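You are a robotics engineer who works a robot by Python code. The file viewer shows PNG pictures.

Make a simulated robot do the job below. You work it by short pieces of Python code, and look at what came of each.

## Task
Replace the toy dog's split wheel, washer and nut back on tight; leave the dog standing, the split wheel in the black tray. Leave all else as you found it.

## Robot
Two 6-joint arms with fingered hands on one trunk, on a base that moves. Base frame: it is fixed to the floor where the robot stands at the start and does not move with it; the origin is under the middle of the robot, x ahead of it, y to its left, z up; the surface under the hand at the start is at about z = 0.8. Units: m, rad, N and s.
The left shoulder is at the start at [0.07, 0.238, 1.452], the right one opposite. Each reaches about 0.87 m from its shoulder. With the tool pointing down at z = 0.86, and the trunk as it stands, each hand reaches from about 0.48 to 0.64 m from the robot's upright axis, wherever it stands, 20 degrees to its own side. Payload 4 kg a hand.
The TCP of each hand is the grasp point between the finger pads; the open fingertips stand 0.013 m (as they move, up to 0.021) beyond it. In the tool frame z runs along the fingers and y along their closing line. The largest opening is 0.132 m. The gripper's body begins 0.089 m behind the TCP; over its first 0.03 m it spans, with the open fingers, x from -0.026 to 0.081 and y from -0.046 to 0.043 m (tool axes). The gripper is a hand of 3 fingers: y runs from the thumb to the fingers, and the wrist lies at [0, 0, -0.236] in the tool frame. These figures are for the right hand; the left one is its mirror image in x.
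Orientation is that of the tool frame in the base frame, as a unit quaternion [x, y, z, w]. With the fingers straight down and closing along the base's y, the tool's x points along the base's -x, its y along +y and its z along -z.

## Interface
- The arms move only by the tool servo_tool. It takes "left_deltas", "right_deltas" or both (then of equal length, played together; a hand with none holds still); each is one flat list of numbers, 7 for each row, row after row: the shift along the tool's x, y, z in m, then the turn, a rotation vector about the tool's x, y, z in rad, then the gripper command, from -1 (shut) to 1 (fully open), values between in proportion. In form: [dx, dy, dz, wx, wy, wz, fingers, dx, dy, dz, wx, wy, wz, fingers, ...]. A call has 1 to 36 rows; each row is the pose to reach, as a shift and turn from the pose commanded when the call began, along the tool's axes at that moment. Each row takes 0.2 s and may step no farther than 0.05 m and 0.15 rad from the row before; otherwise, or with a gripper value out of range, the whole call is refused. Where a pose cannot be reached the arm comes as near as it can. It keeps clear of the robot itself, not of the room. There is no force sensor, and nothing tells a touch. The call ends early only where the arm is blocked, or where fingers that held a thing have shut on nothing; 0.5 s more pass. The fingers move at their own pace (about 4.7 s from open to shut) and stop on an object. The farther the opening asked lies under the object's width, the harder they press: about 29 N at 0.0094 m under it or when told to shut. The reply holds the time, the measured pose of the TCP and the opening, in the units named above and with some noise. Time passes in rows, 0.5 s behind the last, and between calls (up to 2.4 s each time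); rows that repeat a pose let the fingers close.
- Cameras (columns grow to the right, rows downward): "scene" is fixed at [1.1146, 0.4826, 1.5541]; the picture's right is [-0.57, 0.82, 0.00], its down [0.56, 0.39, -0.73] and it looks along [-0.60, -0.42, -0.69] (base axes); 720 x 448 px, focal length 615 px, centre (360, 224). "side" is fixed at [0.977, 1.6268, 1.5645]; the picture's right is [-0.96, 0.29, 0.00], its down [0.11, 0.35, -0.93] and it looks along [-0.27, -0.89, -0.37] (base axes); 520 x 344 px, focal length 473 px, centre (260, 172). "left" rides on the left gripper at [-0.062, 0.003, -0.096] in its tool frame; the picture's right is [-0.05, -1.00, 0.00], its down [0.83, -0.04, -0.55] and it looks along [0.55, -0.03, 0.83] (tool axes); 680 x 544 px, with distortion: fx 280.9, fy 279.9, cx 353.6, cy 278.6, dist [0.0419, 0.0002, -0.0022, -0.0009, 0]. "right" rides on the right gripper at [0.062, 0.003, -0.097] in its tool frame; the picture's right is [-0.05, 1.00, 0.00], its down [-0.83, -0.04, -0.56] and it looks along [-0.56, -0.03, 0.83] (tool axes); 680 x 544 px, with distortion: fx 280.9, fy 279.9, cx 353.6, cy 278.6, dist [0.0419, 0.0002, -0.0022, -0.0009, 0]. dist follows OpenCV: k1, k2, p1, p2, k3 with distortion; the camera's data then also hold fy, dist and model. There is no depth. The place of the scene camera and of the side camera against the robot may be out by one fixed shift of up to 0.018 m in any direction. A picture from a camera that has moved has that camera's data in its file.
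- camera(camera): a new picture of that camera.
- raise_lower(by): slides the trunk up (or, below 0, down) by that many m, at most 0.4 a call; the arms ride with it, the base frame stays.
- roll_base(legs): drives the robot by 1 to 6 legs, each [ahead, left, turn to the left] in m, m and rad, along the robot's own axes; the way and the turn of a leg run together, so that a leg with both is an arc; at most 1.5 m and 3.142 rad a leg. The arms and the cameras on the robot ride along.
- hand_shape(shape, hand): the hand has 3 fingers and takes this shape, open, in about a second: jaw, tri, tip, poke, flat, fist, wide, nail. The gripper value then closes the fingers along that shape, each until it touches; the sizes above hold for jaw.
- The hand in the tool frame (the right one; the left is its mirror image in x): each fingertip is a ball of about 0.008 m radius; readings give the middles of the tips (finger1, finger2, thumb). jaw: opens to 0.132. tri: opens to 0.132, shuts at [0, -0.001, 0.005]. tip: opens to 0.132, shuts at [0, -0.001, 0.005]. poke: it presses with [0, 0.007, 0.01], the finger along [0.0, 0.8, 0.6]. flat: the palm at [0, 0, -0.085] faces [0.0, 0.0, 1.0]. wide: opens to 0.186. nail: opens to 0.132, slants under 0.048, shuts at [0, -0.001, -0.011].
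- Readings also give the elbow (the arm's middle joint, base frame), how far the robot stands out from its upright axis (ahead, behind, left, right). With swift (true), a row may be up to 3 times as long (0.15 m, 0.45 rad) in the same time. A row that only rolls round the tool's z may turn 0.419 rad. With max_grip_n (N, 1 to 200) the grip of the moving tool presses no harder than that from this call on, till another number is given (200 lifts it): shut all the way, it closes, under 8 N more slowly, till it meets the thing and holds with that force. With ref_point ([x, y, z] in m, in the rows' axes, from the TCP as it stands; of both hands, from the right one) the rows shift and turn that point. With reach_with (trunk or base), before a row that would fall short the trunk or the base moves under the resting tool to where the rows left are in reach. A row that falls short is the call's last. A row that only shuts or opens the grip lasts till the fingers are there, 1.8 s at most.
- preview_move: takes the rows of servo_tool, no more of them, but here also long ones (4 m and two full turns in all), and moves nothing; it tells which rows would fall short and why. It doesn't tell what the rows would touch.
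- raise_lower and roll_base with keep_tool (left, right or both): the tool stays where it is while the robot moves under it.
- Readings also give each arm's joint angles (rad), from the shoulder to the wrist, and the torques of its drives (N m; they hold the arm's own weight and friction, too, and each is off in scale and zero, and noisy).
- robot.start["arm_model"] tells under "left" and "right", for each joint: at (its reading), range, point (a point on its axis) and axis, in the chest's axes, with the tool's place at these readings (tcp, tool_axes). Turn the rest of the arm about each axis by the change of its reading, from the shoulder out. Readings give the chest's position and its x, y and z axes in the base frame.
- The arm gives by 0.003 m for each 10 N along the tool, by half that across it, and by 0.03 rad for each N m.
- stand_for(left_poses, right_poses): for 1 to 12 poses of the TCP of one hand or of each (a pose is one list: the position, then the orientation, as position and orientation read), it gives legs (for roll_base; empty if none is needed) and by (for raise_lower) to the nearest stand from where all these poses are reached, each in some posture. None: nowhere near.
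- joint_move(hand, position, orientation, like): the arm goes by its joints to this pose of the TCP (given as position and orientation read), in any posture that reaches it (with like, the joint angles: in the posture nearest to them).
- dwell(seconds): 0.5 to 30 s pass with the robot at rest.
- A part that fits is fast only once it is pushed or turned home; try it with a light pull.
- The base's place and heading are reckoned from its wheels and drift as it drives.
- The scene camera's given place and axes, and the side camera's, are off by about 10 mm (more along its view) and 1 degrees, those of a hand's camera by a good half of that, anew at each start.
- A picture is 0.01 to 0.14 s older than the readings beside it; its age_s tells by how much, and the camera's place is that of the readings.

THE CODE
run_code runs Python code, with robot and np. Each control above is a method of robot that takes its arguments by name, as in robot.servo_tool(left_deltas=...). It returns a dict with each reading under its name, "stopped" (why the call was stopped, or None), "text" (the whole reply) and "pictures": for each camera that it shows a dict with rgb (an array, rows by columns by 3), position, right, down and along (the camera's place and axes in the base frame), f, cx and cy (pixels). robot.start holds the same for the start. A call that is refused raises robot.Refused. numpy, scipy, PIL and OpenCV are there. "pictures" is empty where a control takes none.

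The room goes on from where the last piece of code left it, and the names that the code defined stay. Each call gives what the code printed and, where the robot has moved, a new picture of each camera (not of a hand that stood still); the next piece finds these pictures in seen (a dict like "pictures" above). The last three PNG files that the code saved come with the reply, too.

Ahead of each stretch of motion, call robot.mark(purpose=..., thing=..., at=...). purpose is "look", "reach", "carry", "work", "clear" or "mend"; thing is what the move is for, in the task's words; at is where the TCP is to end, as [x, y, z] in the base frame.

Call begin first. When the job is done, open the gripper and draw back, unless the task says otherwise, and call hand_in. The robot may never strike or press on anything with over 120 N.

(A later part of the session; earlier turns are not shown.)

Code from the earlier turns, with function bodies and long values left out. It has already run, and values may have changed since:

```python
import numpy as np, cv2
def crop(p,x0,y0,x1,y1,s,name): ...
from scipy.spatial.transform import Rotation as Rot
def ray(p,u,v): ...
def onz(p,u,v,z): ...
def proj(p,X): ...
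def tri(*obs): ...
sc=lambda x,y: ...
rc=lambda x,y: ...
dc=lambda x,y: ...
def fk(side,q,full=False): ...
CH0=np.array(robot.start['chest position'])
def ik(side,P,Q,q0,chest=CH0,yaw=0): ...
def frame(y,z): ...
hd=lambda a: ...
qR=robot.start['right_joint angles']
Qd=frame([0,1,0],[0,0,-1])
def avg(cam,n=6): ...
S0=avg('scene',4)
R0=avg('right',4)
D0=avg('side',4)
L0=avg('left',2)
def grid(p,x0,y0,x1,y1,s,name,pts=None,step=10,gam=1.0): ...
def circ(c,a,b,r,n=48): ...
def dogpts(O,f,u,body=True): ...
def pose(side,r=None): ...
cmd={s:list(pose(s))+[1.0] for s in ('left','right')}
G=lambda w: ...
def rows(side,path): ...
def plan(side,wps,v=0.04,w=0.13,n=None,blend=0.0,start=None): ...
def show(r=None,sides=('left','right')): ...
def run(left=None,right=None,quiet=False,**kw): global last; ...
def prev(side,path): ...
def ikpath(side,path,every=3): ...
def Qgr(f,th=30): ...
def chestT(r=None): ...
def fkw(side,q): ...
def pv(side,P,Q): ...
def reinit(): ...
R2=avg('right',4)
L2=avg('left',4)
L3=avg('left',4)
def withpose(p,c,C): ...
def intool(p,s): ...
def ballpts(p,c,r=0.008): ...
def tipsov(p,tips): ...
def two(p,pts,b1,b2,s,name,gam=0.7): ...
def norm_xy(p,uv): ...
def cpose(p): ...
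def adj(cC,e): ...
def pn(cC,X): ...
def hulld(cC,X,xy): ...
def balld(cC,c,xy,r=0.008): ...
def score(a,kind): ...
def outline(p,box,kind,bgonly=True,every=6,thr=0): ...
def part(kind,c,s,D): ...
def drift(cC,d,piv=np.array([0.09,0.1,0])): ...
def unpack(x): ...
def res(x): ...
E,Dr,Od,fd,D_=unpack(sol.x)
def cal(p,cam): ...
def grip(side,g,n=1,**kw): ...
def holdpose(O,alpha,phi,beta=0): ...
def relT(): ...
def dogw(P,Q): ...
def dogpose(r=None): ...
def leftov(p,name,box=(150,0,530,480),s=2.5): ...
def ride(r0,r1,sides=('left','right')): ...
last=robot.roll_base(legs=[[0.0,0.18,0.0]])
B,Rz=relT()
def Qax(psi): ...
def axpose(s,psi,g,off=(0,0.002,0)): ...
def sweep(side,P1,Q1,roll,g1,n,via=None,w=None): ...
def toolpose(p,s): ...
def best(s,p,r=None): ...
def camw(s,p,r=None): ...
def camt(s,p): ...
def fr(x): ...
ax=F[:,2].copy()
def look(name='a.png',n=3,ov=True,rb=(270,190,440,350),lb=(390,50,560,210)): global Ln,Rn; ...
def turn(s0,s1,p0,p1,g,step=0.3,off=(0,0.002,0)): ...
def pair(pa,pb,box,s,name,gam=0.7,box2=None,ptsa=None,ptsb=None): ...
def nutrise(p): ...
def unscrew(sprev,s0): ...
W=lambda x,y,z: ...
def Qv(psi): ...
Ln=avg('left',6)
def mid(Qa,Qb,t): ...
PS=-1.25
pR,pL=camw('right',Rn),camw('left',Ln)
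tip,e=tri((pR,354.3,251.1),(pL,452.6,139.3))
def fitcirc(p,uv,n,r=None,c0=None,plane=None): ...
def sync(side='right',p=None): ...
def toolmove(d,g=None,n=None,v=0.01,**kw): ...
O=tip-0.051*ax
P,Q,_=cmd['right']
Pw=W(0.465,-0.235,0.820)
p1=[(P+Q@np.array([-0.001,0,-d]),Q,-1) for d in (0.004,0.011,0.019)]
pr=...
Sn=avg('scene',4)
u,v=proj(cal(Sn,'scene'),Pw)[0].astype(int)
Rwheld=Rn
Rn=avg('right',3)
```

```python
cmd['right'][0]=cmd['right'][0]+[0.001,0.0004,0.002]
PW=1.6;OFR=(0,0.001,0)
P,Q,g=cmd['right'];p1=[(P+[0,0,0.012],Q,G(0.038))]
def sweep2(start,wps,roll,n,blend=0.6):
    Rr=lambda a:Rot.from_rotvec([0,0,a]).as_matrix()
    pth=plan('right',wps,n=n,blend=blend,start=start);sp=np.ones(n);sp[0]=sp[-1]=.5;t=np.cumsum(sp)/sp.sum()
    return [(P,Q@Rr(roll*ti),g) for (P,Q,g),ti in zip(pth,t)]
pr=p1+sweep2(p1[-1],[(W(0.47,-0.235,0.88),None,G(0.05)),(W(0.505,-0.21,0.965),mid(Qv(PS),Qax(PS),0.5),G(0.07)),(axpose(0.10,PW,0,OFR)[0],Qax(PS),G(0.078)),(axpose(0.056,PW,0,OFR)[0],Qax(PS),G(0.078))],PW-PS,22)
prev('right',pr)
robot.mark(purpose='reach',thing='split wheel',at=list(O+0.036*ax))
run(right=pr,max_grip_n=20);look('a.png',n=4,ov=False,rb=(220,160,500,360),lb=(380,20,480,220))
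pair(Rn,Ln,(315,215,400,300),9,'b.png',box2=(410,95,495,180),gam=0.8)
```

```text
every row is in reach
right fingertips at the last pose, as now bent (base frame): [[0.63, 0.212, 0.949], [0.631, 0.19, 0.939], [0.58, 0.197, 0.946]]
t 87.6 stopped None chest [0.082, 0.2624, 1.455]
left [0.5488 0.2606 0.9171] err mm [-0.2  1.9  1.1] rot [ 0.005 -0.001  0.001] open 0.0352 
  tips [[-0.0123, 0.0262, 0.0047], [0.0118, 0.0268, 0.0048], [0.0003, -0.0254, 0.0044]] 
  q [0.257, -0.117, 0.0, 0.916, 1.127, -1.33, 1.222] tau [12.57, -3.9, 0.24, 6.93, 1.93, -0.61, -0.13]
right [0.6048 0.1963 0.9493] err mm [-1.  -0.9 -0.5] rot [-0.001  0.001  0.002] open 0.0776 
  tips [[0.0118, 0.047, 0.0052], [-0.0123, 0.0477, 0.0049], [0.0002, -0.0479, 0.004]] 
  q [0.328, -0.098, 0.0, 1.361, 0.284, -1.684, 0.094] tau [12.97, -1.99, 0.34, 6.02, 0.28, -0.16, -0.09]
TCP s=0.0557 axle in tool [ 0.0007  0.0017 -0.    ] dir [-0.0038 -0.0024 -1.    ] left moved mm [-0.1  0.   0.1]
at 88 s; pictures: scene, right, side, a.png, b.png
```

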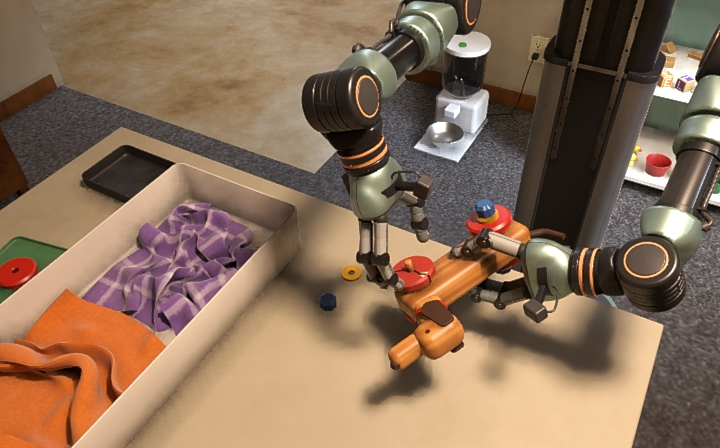

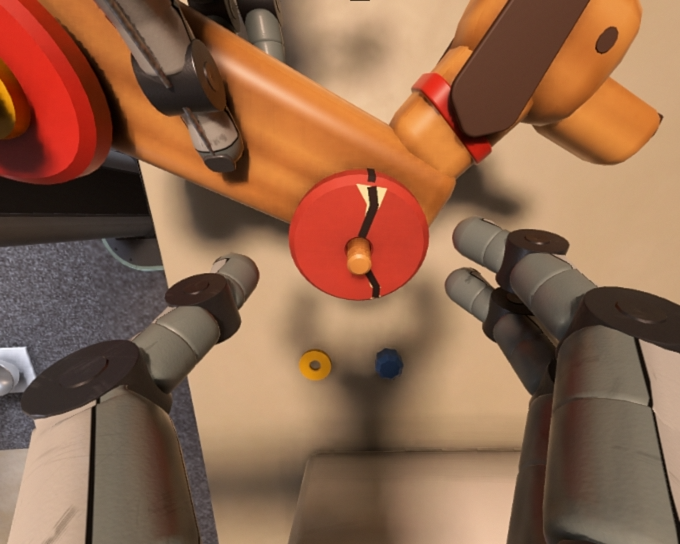

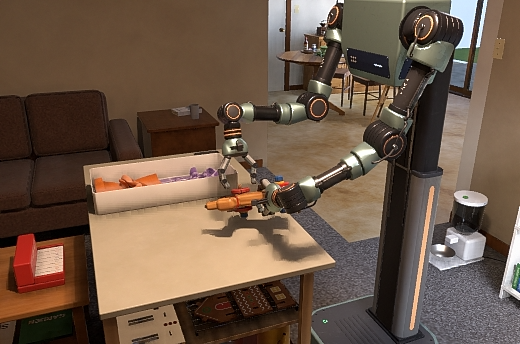

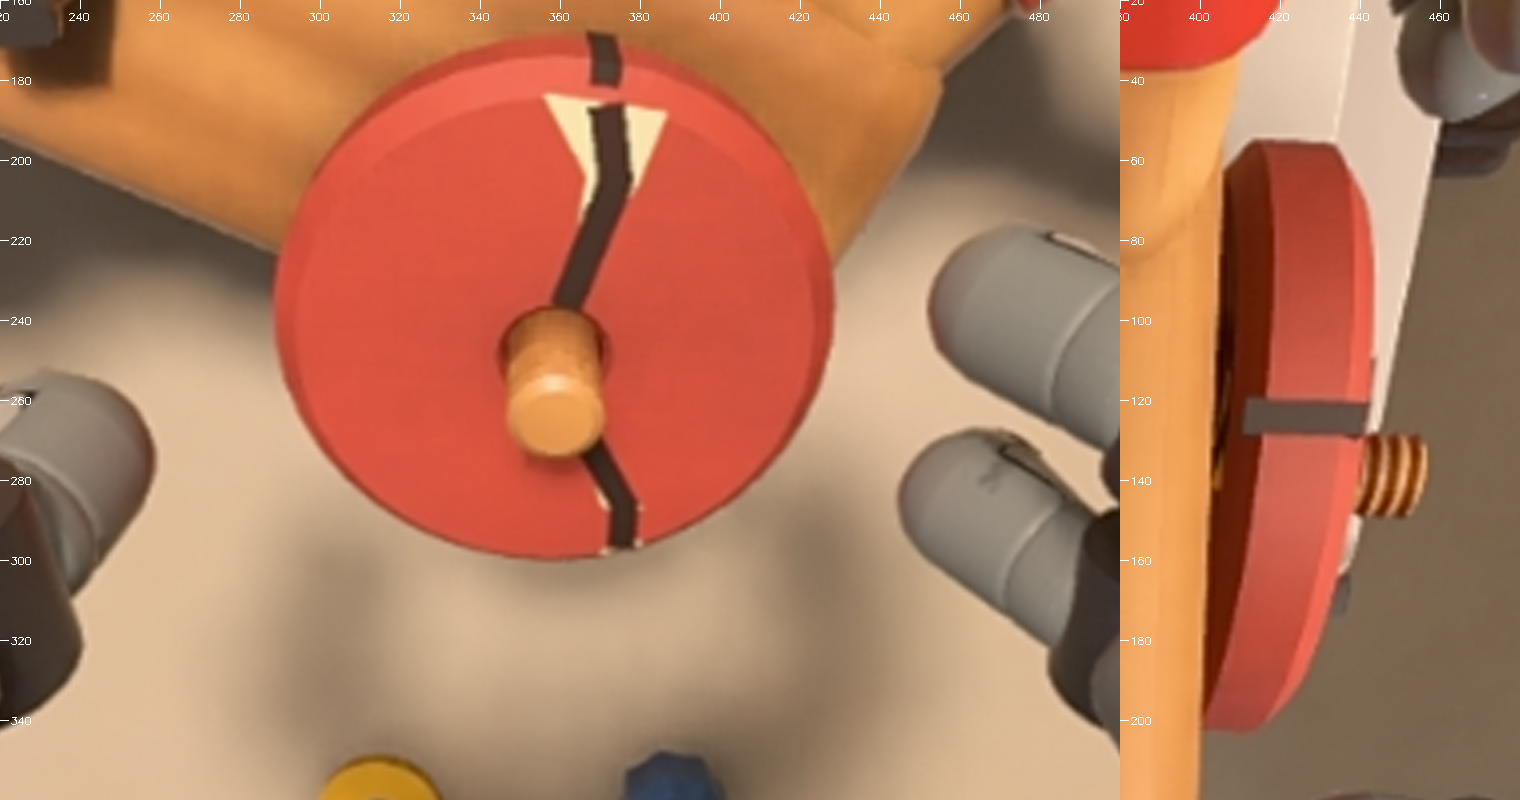

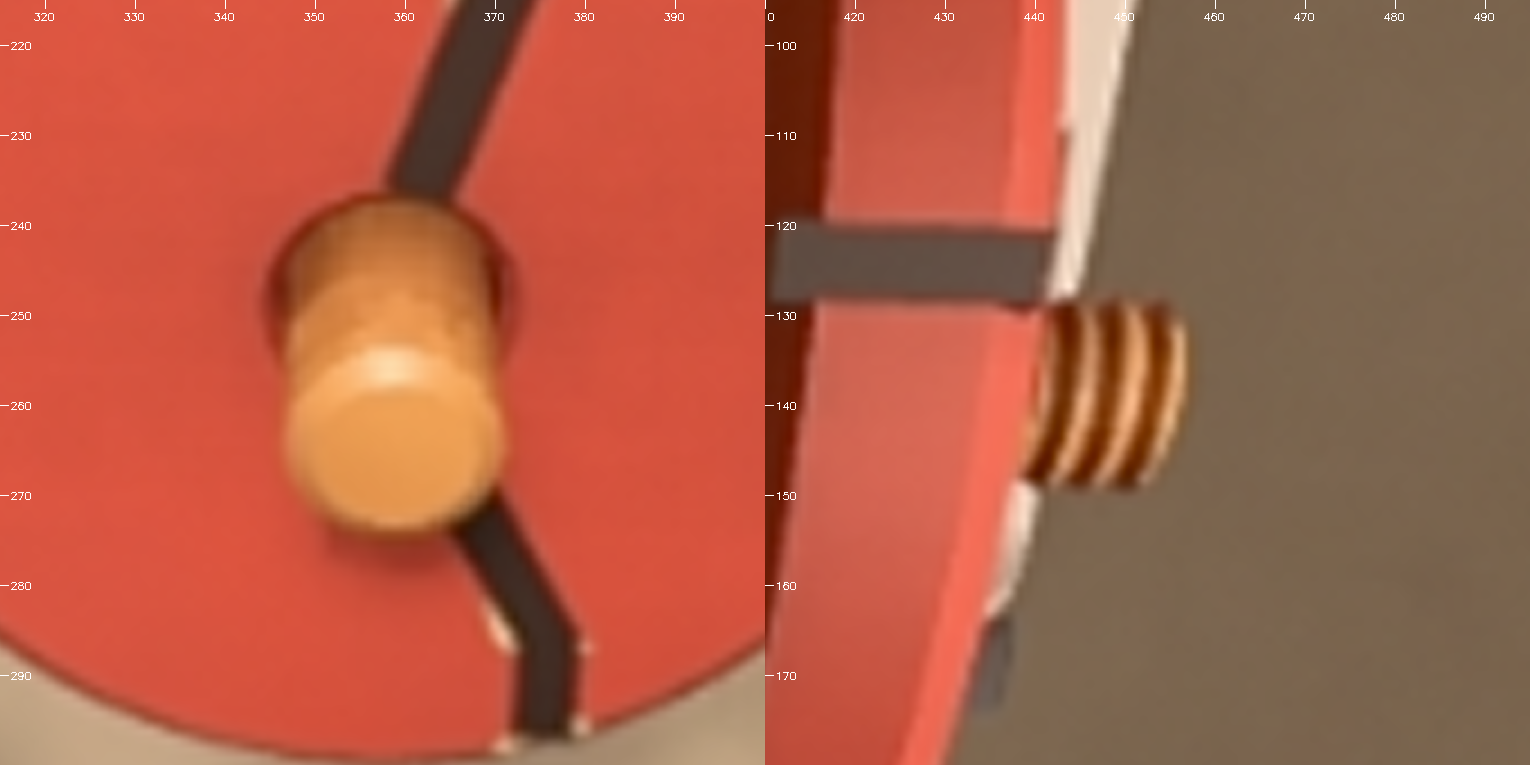

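```python
pR2,pL2=camw('right',Rn),camw('left',Ln)
print(tip,tri((pR2,358.9,266.0),(pL2,452.6,139.3)),tri((pR2,358.9,266.0),(pR,354.3,251.1)))
t2,_=tri((pR2,358.9,266.0),(pL2,452.6,139.3));Pr,Qr_=best('right',Rn);print('tip in tool',Qr_.T@(t2-Pr))
robot.mark(purpose='reach',thing='split wheel',at=list(O+0.036*ax))
run(right=plan('right',[axpose(0.0358,PW,G(0.076),OFR)],v=0.009));look('a.png',ov=False,rb=(220,160,500,360),lb=(380,20,480,220))
```

```text
[0.6066 0.1991 0.9451] (array([0.6067, 0.1998, 0.9452]), [0.0005, 0.0005]) (array([0.6071, 0.1997, 0.9446]), [0.0002, 0.0002])
tip in tool [0.0014 0.002  0.0049]
t 88.8 stopped None chest [0.0822, 0.2626, 1.455]
left [0.549  0.2607 0.917 ] err mm [0. 2. 1.] rot [ 0.005 -0.001  0.001] open 0.0352 
  tips [[-0.0123, 0.0262, 0.0047], [0.0118, 0.0268, 0.0048], [0.0003, -0.0254, 0.0044]] 
  q [0.257, -0.117, 0.0, 0.916, 1.127, -1.33, 1.222] tau [12.31, -3.93, 0.22, 7.07, 1.94, -0.62, -0.13]
right [0.6044 0.2054 0.9307] err mm [-0.6  0.8 -0.3] rot [ 0.     0.003 -0.001] open 0.0771 
  tips [[0.0118, 0.0462, 0.0048], [-0.0118, 0.0464, 0.0053], [0.0003, -0.0463, 0.0042]] 
  q [0.333, -0.112, 0.0, 1.293, 0.269, -1.621, 0.082] tau [12.72, -2.11, 0.07, 6.12, 0.27, 0.02, -0.12]
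TCP s=0.0352 axle in tool [-0.001   0.0016 -0.    ] dir [-0.0019 -0.0045 -1.    ] left moved mm [ 0.   0.2 -0. ]
at 89 s; pictures: scene, right, side, a.png
```

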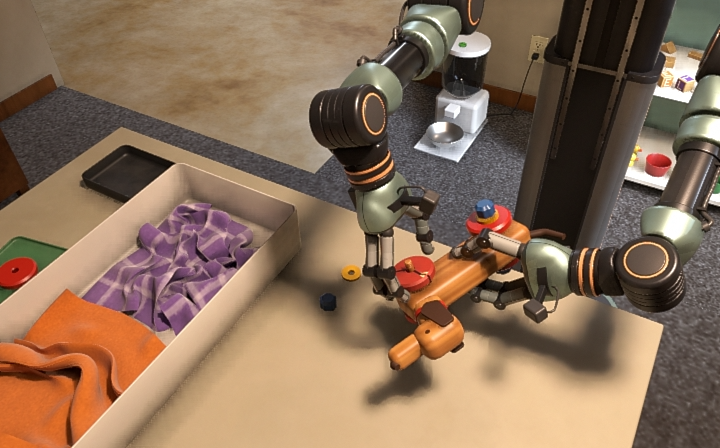

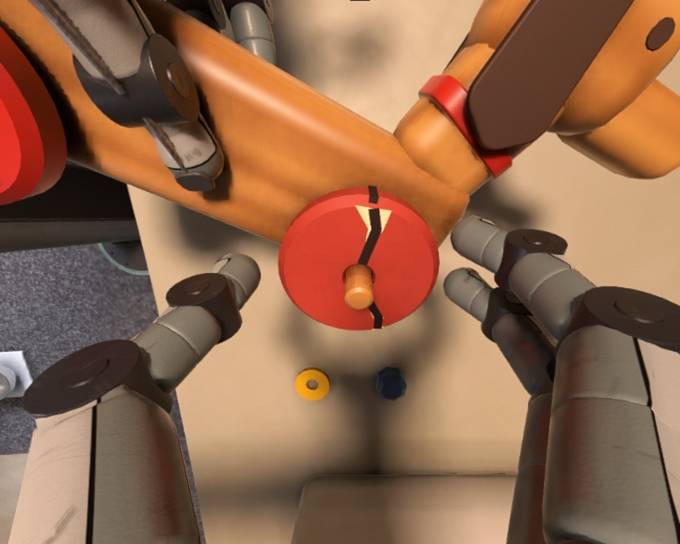

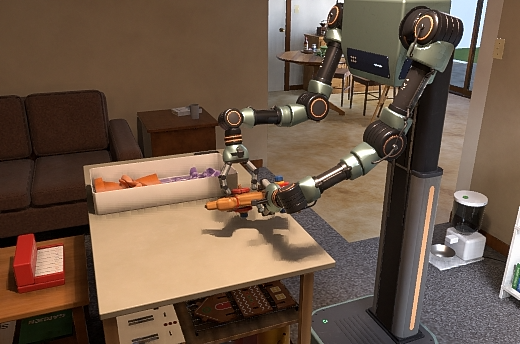

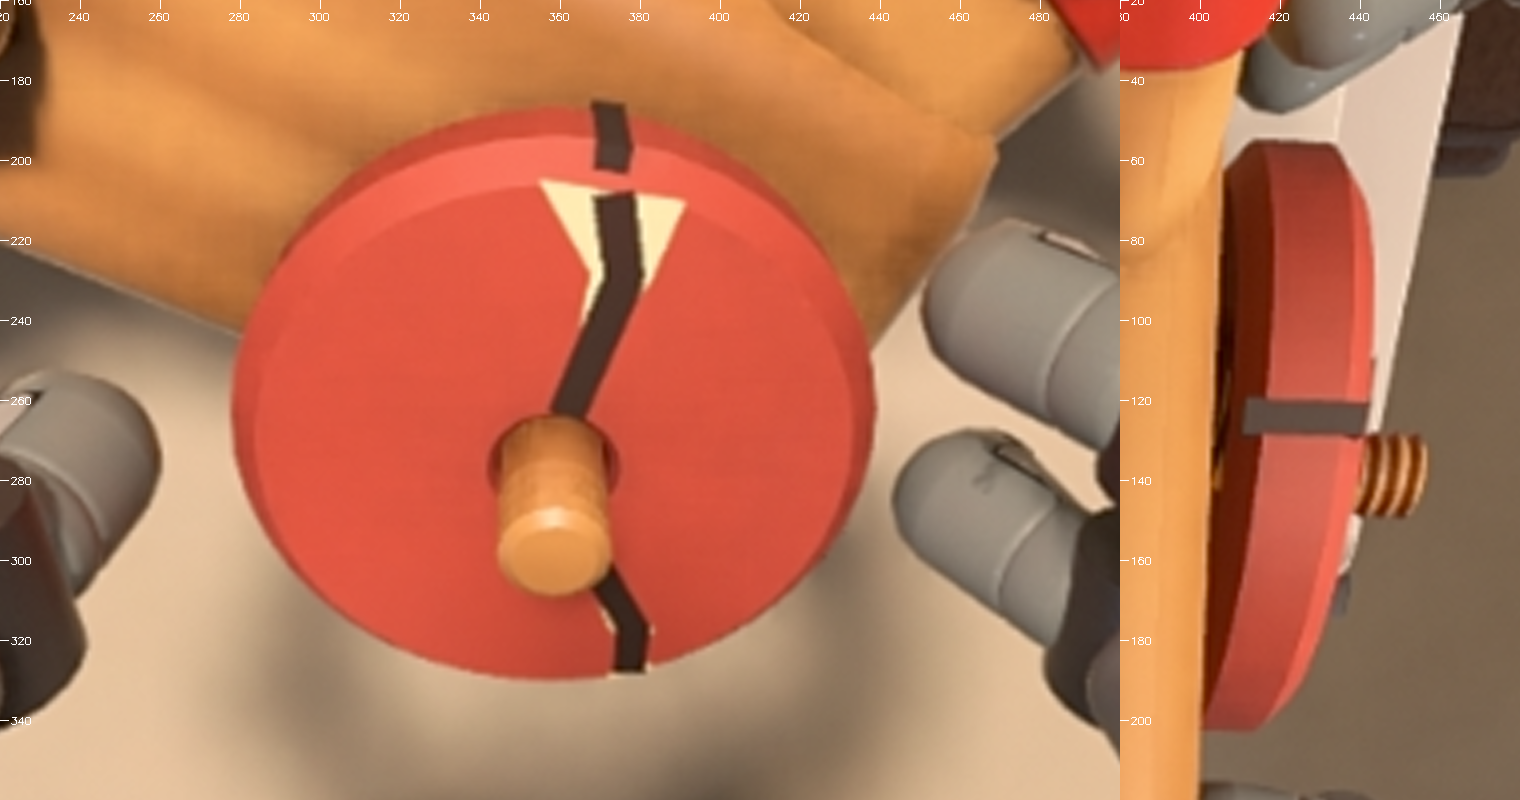

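```python
grip('right',-1,max_grip_n=15);look('a.png',ov=False,rb=(220,160,500,360),lb=(380,20,480,220));Rold_seated=Rn;Lold_seated=Ln
if last['right_opening']>0.052:
    robot.mark(purpose='work',thing='split wheel',at=list(O+0.075*ax))
    run(right=plan('right',[axpose(0.075,PW,-1,OFR)],v=0.008));look('b.png',ov=False,rb=(220,160,500,360),lb=(380,20,560,220));Rold_off=Rn;Lold_off=Ln
```

```text
t 90.5 stopped None chest [0.0821, 0.2625, 1.455]
left [0.5489 0.2606 0.9172] err mm [-0.1  1.9  1.2] rot [ 0.002 -0.001  0.001] open 0.0352 
  tips [[-0.0123, 0.0262, 0.0047], [0.0118, 0.0268, 0.0048], [0.0003, -0.0254, 0.0044]] 
  q [0.258, -0.117, 0.0, 0.916, 1.127, -1.33, 1.222] tau [12.48, -3.74, 0.21, 7.01, 1.89, -0.49, -0.11]
right [0.6043 0.2053 0.9306] err mm [-0.7  0.7 -0.4] rot [ 0.     0.003 -0.001] open 0.0559 
  tips [[0.0118, 0.0358, 0.0051], [-0.0111, 0.0361, 0.005], [-0.0001, -0.0371, 0.004]] 
  q [0.333, -0.112, 0.0, 1.292, 0.269, -1.621, 0.082] tau [13.07, -2.16, 0.04, 6.32, 0.3, -0.15, -0.13]
TCP s=0.0348 axle in tool [-0.0009  0.0016 -0.    ] dir [-0.0004 -0.0049 -1.    ] left moved mm [-0.   0.   0.2]
t 92.1 stopped None chest [0.0821, 0.2624, 1.455]
left [0.549  0.2606 0.9172] err mm [0.  1.9 1.2] rot [ 0.002 -0.001  0.001] open 0.0352 
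  tips [[-0.0123, 0.0262, 0.0047], [0.0118, 0.0268, 0.0048], [0.0003, -0.0254, 0.0044]] 
  q [0.257, -0.117, 0.0, 0.916, 1.127, -1.33, 1.222] tau [11.9, -3.69, 0.26, 7.01, 1.84, -0.58, -0.11]
right [0.6058 0.1909 0.9677] err mm [-0.8  0.6  0.2] rot [-0.001  0.002 -0.001] open 0.0554 
  tips [[0.0118, 0.0358, 0.0051], [-0.0111, 0.0361, 0.005], [-0.0001, -0.0371, 0.004]] 
  q [0.337, -0.086, 0.0, 1.408, 0.297, -1.737, 0.11] tau [13.32, -1.15, 0.17, 6.25, 0.44, -0.13, -0.09]
TCP s=0.0744 axle in tool [-0.0008  0.0013 -0.    ] dir [-0.0017 -0.0034 -1.    ] left moved mm [0.  0.1 0.2]
at 92 s; pictures: scene, right, side, a.png, b.png
```

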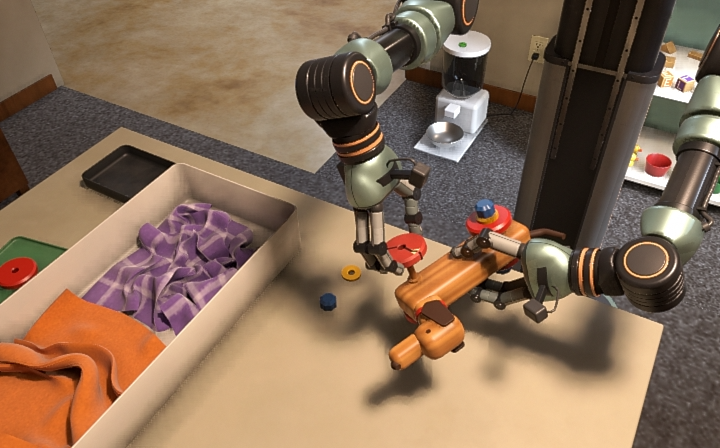

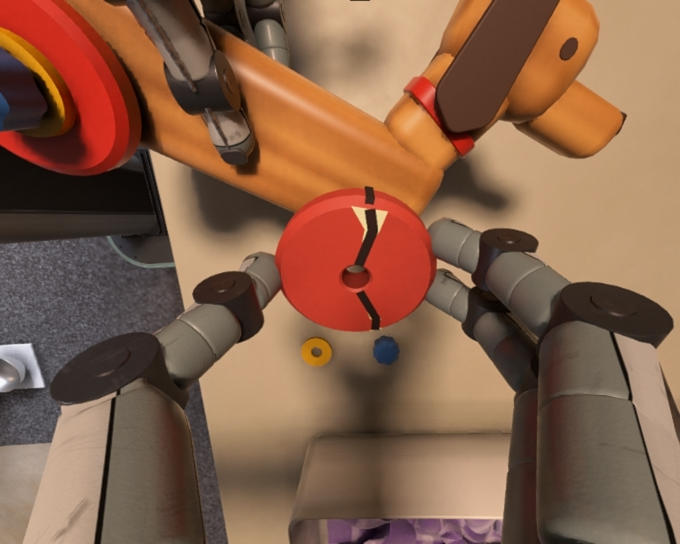

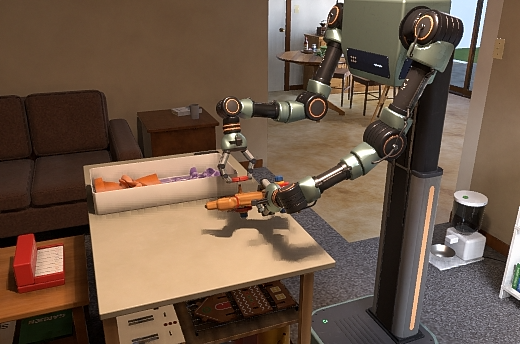

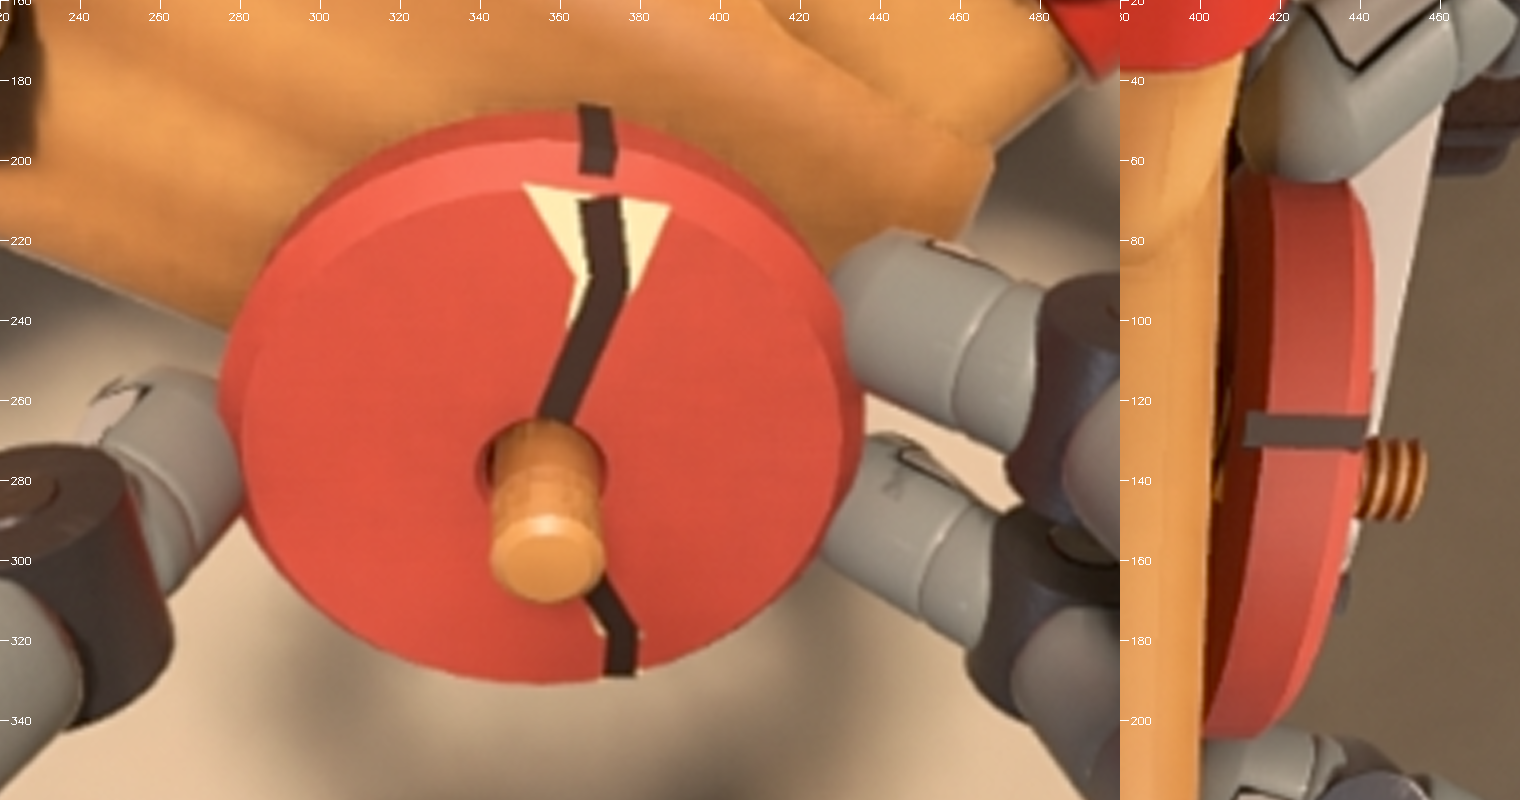

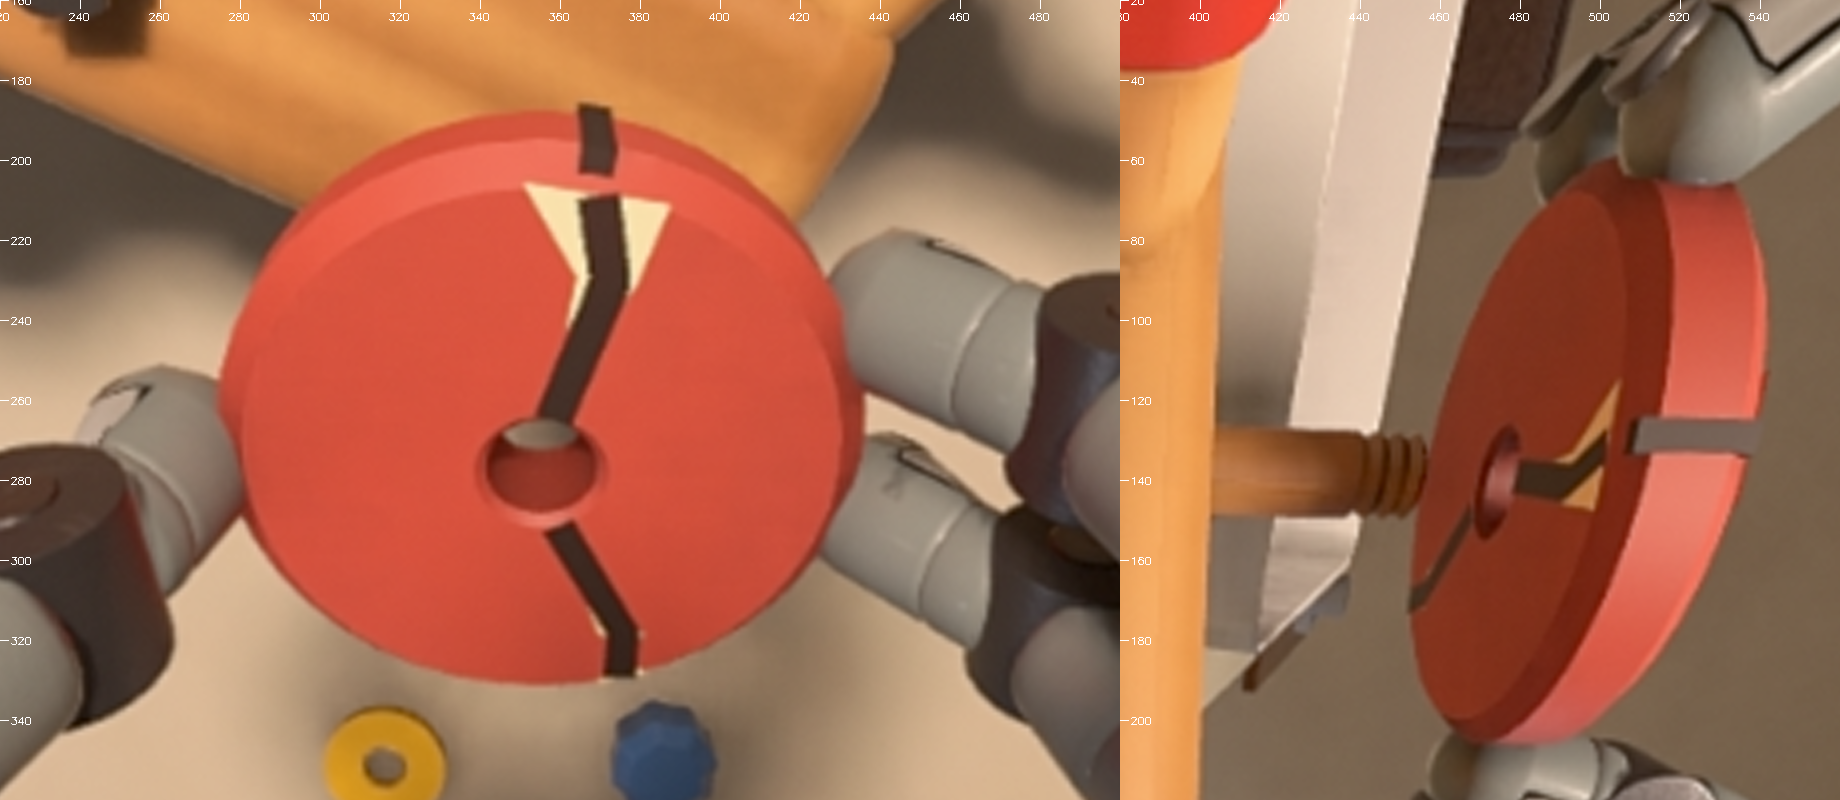

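```python
Sc=withpose(S0,*drift(adj(cpose(S0),E['scene']),Dr[0]));R0c=withpose(R0,*drift(adj(cpose(R0),E['right']),Dr[0]));R2c=cal(R2,'right');L2c=cal(L2,'left');L3c=cal(L3,'left')
rel=lambda X:(np.array(X)-B)@Rz
sp,e=tri((Sc,14.8,269.8),(R2c,12,266));print('spare',sp,e,rel(sp),rel(onz(Sc,14.8,269.8,0.817)),rel(onz(R2c,12,266,0.817)))
print('edge',rel(onz(L2c,221,217,0.8)),rel(onz(L2c,670,238,0.8)),rel(onz(L3c,573,0,0.8)),rel(onz(Sc,123,127,0.8)))
for z in (0.82,0.83):
  print('black',[rel(onz(Sc,*uv,z)).round(3) for uv in [(82,175),(126,145)]],[rel(onz(R0c,*uv,z)).round(3) for uv in [(35,66),(123,198)]])
print('bin',rel(tri((Sc,296,207),(R0c,428,84))[0]),rel(tri((Sc,181,164),(R0c,101,127))[0]),rel(onz(R0c,281,452,0.885)),rel(onz(R0c,424,443,0.885)))
# side camera: shift it so the near table corner agrees, then place the leg and the base's front
o,d=ray(D0,335,262);cor=onz(L2c,221,217,0.8);sh=cor-(o+d*((cor-o)@d));Dc=dict(D0);Dc['position']=D0['position']+sh;print(sh)
def ony(p,u,v,y):
    o,d=ray(p,u,v);o=rel(o);d=d@Rz;return o+d*(y-o[1])/d[1]
yc=rel(cor)[1]
for uv in [(313,275),(311,340),(301,340),(298,320),(289,326)]: print(uv,ony(Dc,*uv,yc-0.05))
print('base front',[onz(cal(L0,'left'),u,v,z) for u,v,z in ((425,181,0.25),(425,174,0.12))])
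Dn=avg('side',4);grid(Dn,180,240,420,344,6,'a.png',gam=0.6,step=20);grid(R2,0,220,110,345,7,'b.png');grid(L0,330,140,520,320,5,'c.png',gam=0.6)
```

```text
spare [ 0.8698 -0.3868  0.8205] [0.0049, 0.0049] [ 0.7289 -0.7173  0.8205] [ 0.7298 -0.7139  0.817 ] [ 0.7322 -0.7305  0.817 ]
edge [0.3334 0.231  0.8   ] [ 0.3288 -0.3016  0.8   ] [ 0.3319 -0.3068  0.8   ] [ 0.324  -0.8833  0.8   ]
black [array([ 0.502, -0.807,  0.82 ]), array([ 0.389, -0.803,  0.82 ])] [array([ 0.397, -0.67 ,  0.82 ]), array([ 0.514, -0.669,  0.82 ])]
black [array([ 0.509, -0.794,  0.83 ]), array([ 0.398, -0.791,  0.83 ])] [array([ 0.398, -0.662,  0.83 ]), array([ 0.512, -0.66 ,  0.83 ])]
bin [ 0.449  -0.3412  0.8917] [ 0.4442 -0.5928  0.8858] [ 0.9905 -0.6066  0.885 ] [ 0.9919 -0.3397  0.885 ]
[-0.0129 -0.0033  0.0141]
(313, 275) [0.3783 0.181  0.734 ]
(311, 340) [0.3738 0.181  0.4782]
(301, 340) [0.4113 0.181  0.4906]
(298, 320) [0.4251 0.181  0.5756]
(289, 326) [0.4566 0.181  0.5617]
base front [array([0.2515, 0.0467, 0.25  ]), array([0.2417, 0.0184, 0.12  ])]
at 92 s; pictures: a.png, b.png, c.png
```

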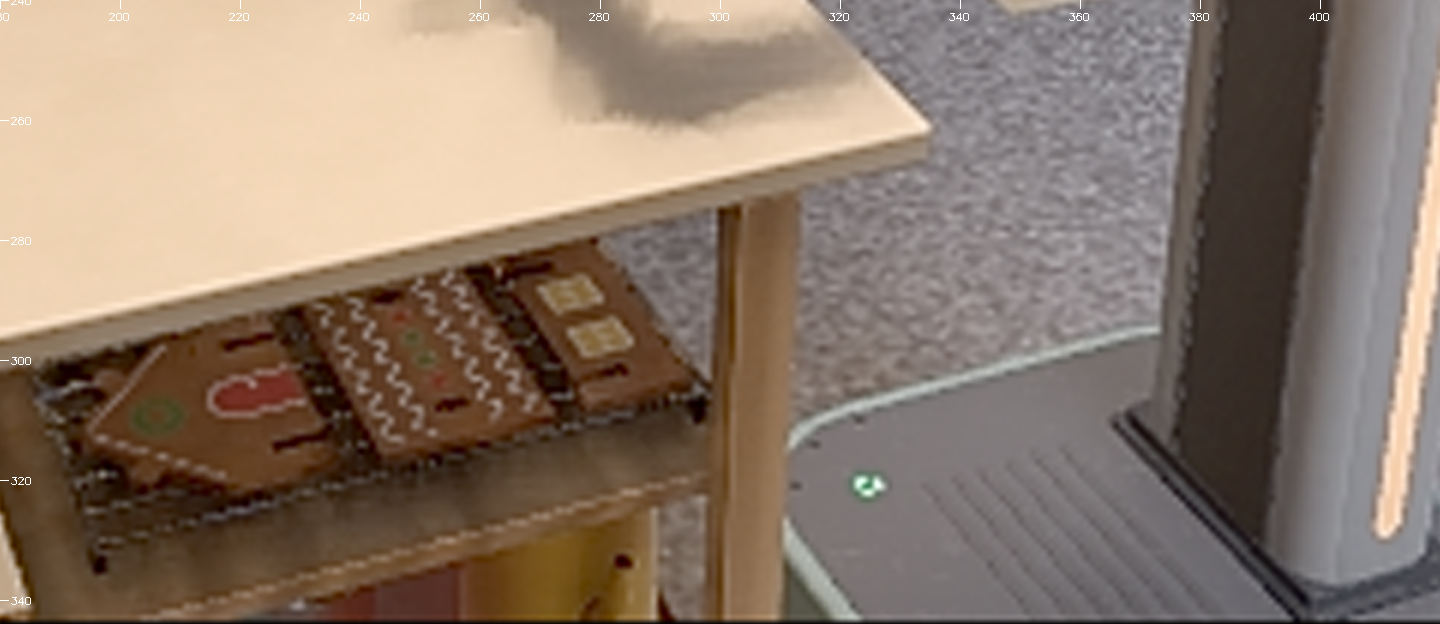

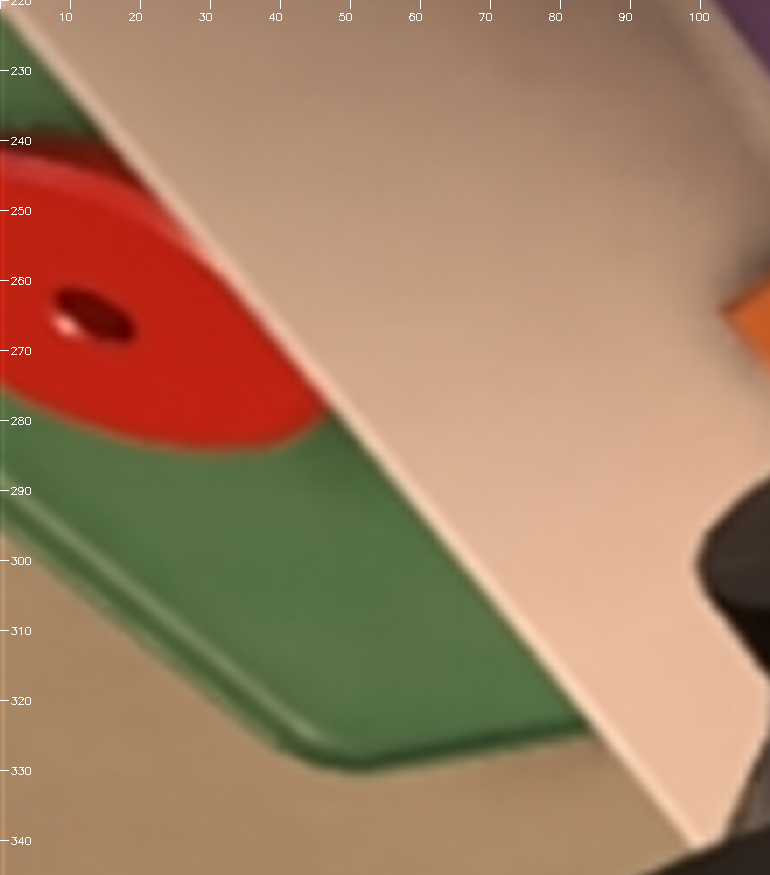

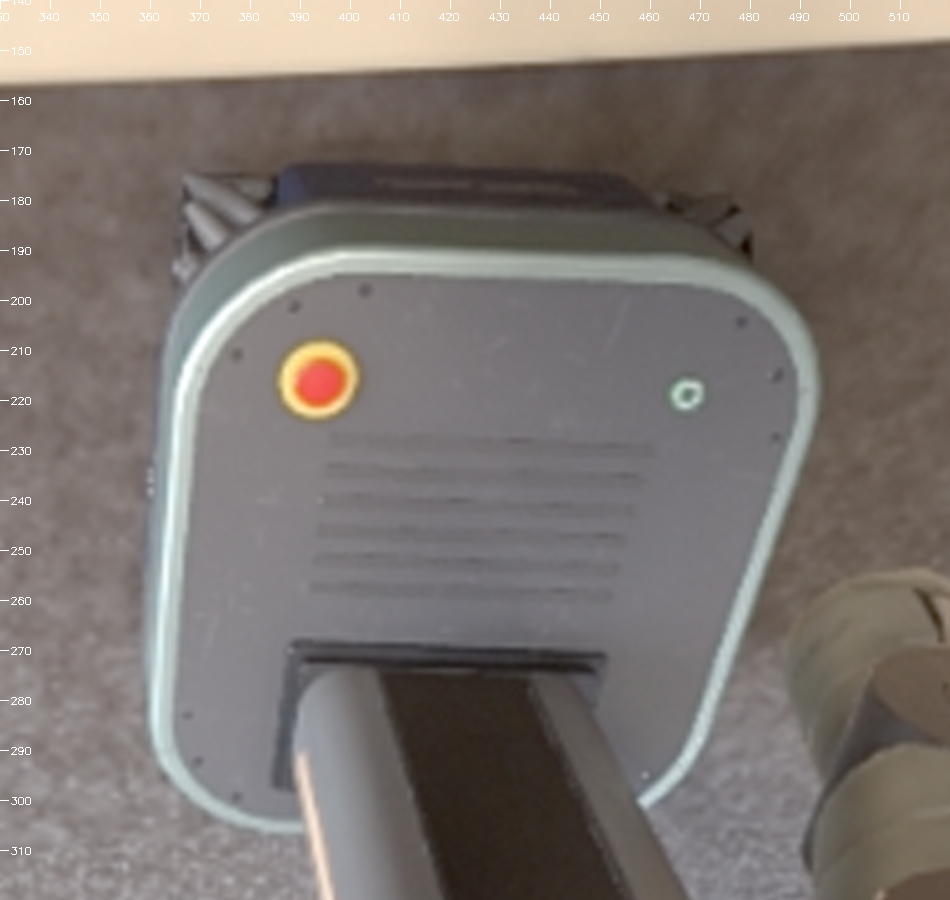

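```python
B_W,Rz_W=B.copy(),Rz.copy()
holdrel=(rel(cmd['left'][0]),Rz.T@cmd['left'][1])
pr=sweep2(tuple(cmd['right']),[(W(0.50,-0.19,0.985),mid(Qax(PW),Qv(PW),0.35),-1),(W(0.368,-0.255,0.945),Qv(PW),-1)],-PW,14,blend=1.0)
pl=[tuple(cmd['left'])]*6+plan('left',[(cmd['left'][0]+Rz@[0,0.04,0.09],None,None)],n=8)
ikpath('right',pr);ikpath('left',pl,6)
tx=robot.preview_move(left_deltas=rows('left',pl),right_deltas=rows('right',pr))['text'];print(tx)
print('left, trunk down',ik('left',rel(pl[-1][0]),holdrel[1],last['left_joint angles'],CH0-[0,0,0.18])[:2])
for P,dz in (([0.365,-0.255,0.82],0),([0.64,-0.24,1.04],0),([0.64,-0.24,0.815],0.18)): print(P,dz,ik('right',P,Qd,qR,CH0-[0,0,dz])[:2])
if 'short' not in tx:
    robot.mark(purpose='carry',thing='split wheel',at=list(W(0.452,-0.735,0.82)));run(left=pl,right=pr)
```

```text
0 [0.6053 0.1819 0.9695] [ 0.34 -0.07  0.    1.42  0.3  -1.76  0.05] 0.0
3 [0.5936 0.1339 0.9791] [ 0.29 -0.01  0.    1.54  0.27 -1.83 -0.33] 0.0
6 [0.5631 0.0989 0.9748] [ 0.19  0.03  0.    1.68  0.22 -1.87 -0.71] 0.0
9 [0.5199 0.0725 0.9611] [ 0.04  0.05  0.    1.83  0.15 -1.87 -1.1 ] 0.0
12 [0.4766 0.0461 0.9473] [-0.11  0.07  0.    1.94  0.08 -1.83 -1.48] 0.0
13 [0.4694 0.0417 0.945 ] [-0.14  0.07  0.    1.96  0.07 -1.83 -1.54] 0.0
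0 [0.549  0.2587 0.916 ] [ 0.26 -0.12  0.    0.91  1.13 -1.33  1.23] 0.0
6 [0.5487 0.2615 0.9225] [ 0.25 -0.11  0.    0.96  1.12 -1.35  1.25] 0.0
12 [0.5457 0.2957 0.9996] [ 0.15 -0.06  0.    1.35  1.13 -1.5   1.51] 0.0
13 [0.5454 0.2985 1.006 ] [ 0.15 -0.06  0.    1.37  1.13 -1.51  1.53] 0.0
every row is in reach
left fingertips at the last pose, as now bent (base frame): [[0.557, 0.307, 0.981], [0.534, 0.304, 0.98], [0.547, 0.287, 1.028]]
right fingertips at the last pose, as now bent (base frame): [[0.454, 0.077, 0.94], [0.478, 0.079, 0.94], [0.472, 0.005, 0.941]]
left, trunk down (array([ 0.2197, -0.0921,  0.    ,  1.8557,  1.1272, -1.7493,  2.0326]), 2.9821582415968675e-08)
[0.365, -0.255, 0.82] 0 (array([-0.1336,  0.0473,  0.    ,  1.559 ,  0.0466, -1.4279, -1.5713]), 1.7168184112931404e-09)
[0.64, -0.24, 1.04] 0 (array([ 0.8167,  0.003 ,  0.    ,  0.9129,  0.0013, -1.7321, -1.5727]), 1.312711429995611e-09)
[0.64, -0.24, 0.815] 0.18 (array([ 0.8178,  0.0029,  0.    ,  0.7688,  0.0012, -1.5891, -1.5728]), 4.726271068927386e-14)
t 95.3 stopped None chest [0.0805, 0.2628, 1.4551]
left [0.5432 0.2994 1.008 ] err mm [-2.2  0.9  2. ] rot [ 0.005 -0.001  0.001] open 0.0352 
  tips [[-0.0123, 0.0262, 0.0047], [0.0118, 0.0268, 0.0048], [0.0003, -0.0254, 0.0044]] 
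  q [0.143, -0.056, 0.0, 1.384, 1.131, -1.511, 1.529] tau [11.42, -3.09, 0.24, 7.49, 2.11, 0.04, -0.16]
right [0.4681 0.0423 0.945 ] err mm [-1.3  0.6  0. ] rot [ 0.     0.    -0.003] open 0.0554 
  tips [[0.0118, 0.0358, 0.0051], [-0.0111, 0.0361, 0.005], [-0.0001, -0.0371, 0.004]] 
  q [-0.141, 0.066, 0.0, 1.958, 0.068, -1.815, -1.541] tau [7.05, 0.85, 0.07, 5.93, -0.11, -0.21, -0.06]
at 95 s; pictures: scene, right, left, side
```

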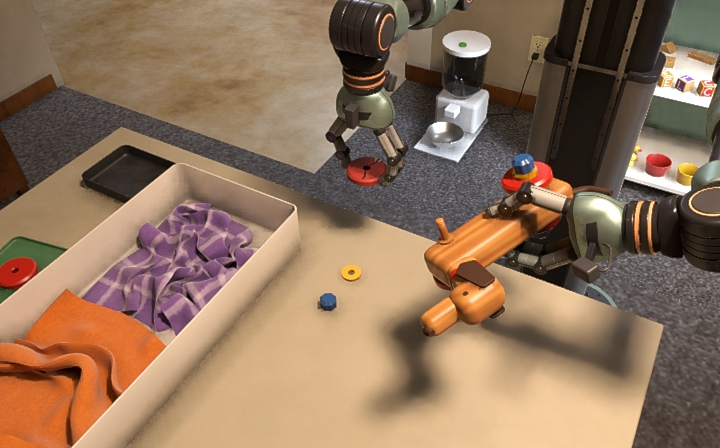

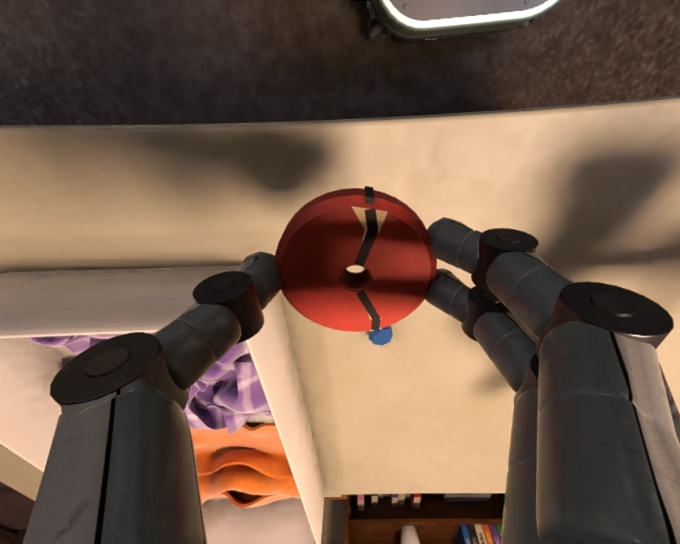

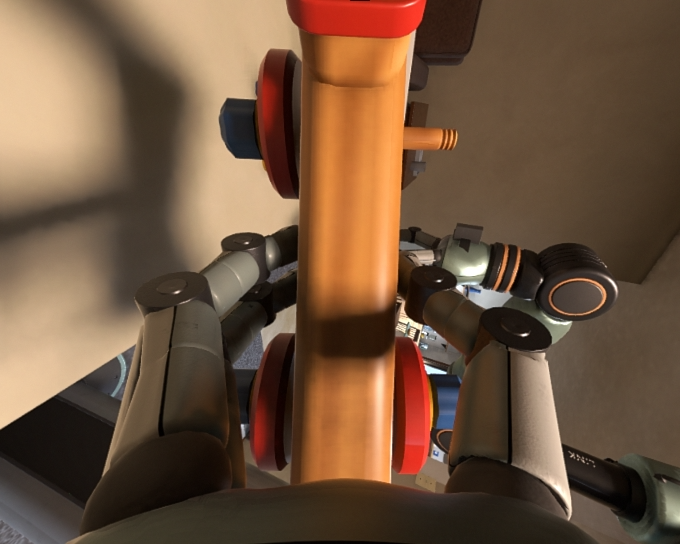

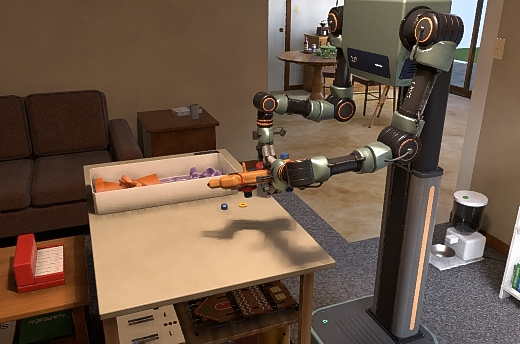

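```python
def relcmd(): return {s:((cmd[s][0]-B)@Rz,Rz.T@cmd[s][1]) for s in cmd}
def drive(leg):
    global last,B,Rz
    B,Rz=relT();rc_=relcmd();last=robot.roll_base(legs=[leg]);B,Rz=relT()
    for s in cmd: cmd[s][:2]=B+Rz@rc_[s][0],Rz@rc_[s][1]
    show();print(last['robot x, y, heading'])
Swork=avg('scene',4)
robot.mark(purpose='carry',thing='split wheel',at=list(W(0.452,-0.735,0.82)))
drive([0.085,-0.48,0.0])
Rn=avg('right',4);grid(Rn,160,80,560,400,3,'a.png',step=20,gam=0.55)
```

```text
t 124.6 stopped None chest [0.2117, -0.2235, 1.4547]
left [ 0.6742 -0.1862  1.0092] err mm [-2.5  2.5  3.2] rot [ 0.002 -0.002  0.001] open 0.0352 
  tips [[-0.0123, 0.0262, 0.0047], [0.0118, 0.0268, 0.0048], [0.0003, -0.0254, 0.0044]] 
  q [0.143, -0.056, 0.0, 1.379, 1.133, -1.511, 1.527] tau [10.89, -2.65, 0.28, 8.1, 1.94, -0.07, -0.09]
right [ 0.5973 -0.4425  0.9429] err mm [-2.8  2.8 -2.1] rot [ 0.002  0.004 -0.003] open 0.0552 
  tips [[0.0118, 0.0358, 0.0051], [-0.0124, 0.036, 0.0064], [-0.0001, -0.0371, 0.004]] 
  q [-0.141, 0.066, 0.0, 1.957, 0.068, -1.817, -1.543] tau [6.04, 1.64, 0.1, 6.47, 0.09, -0.12, -0.1]
[0.203, -0.2187, 0.083]
at 125 s; pictures: scene, right, left, side, a.png
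```

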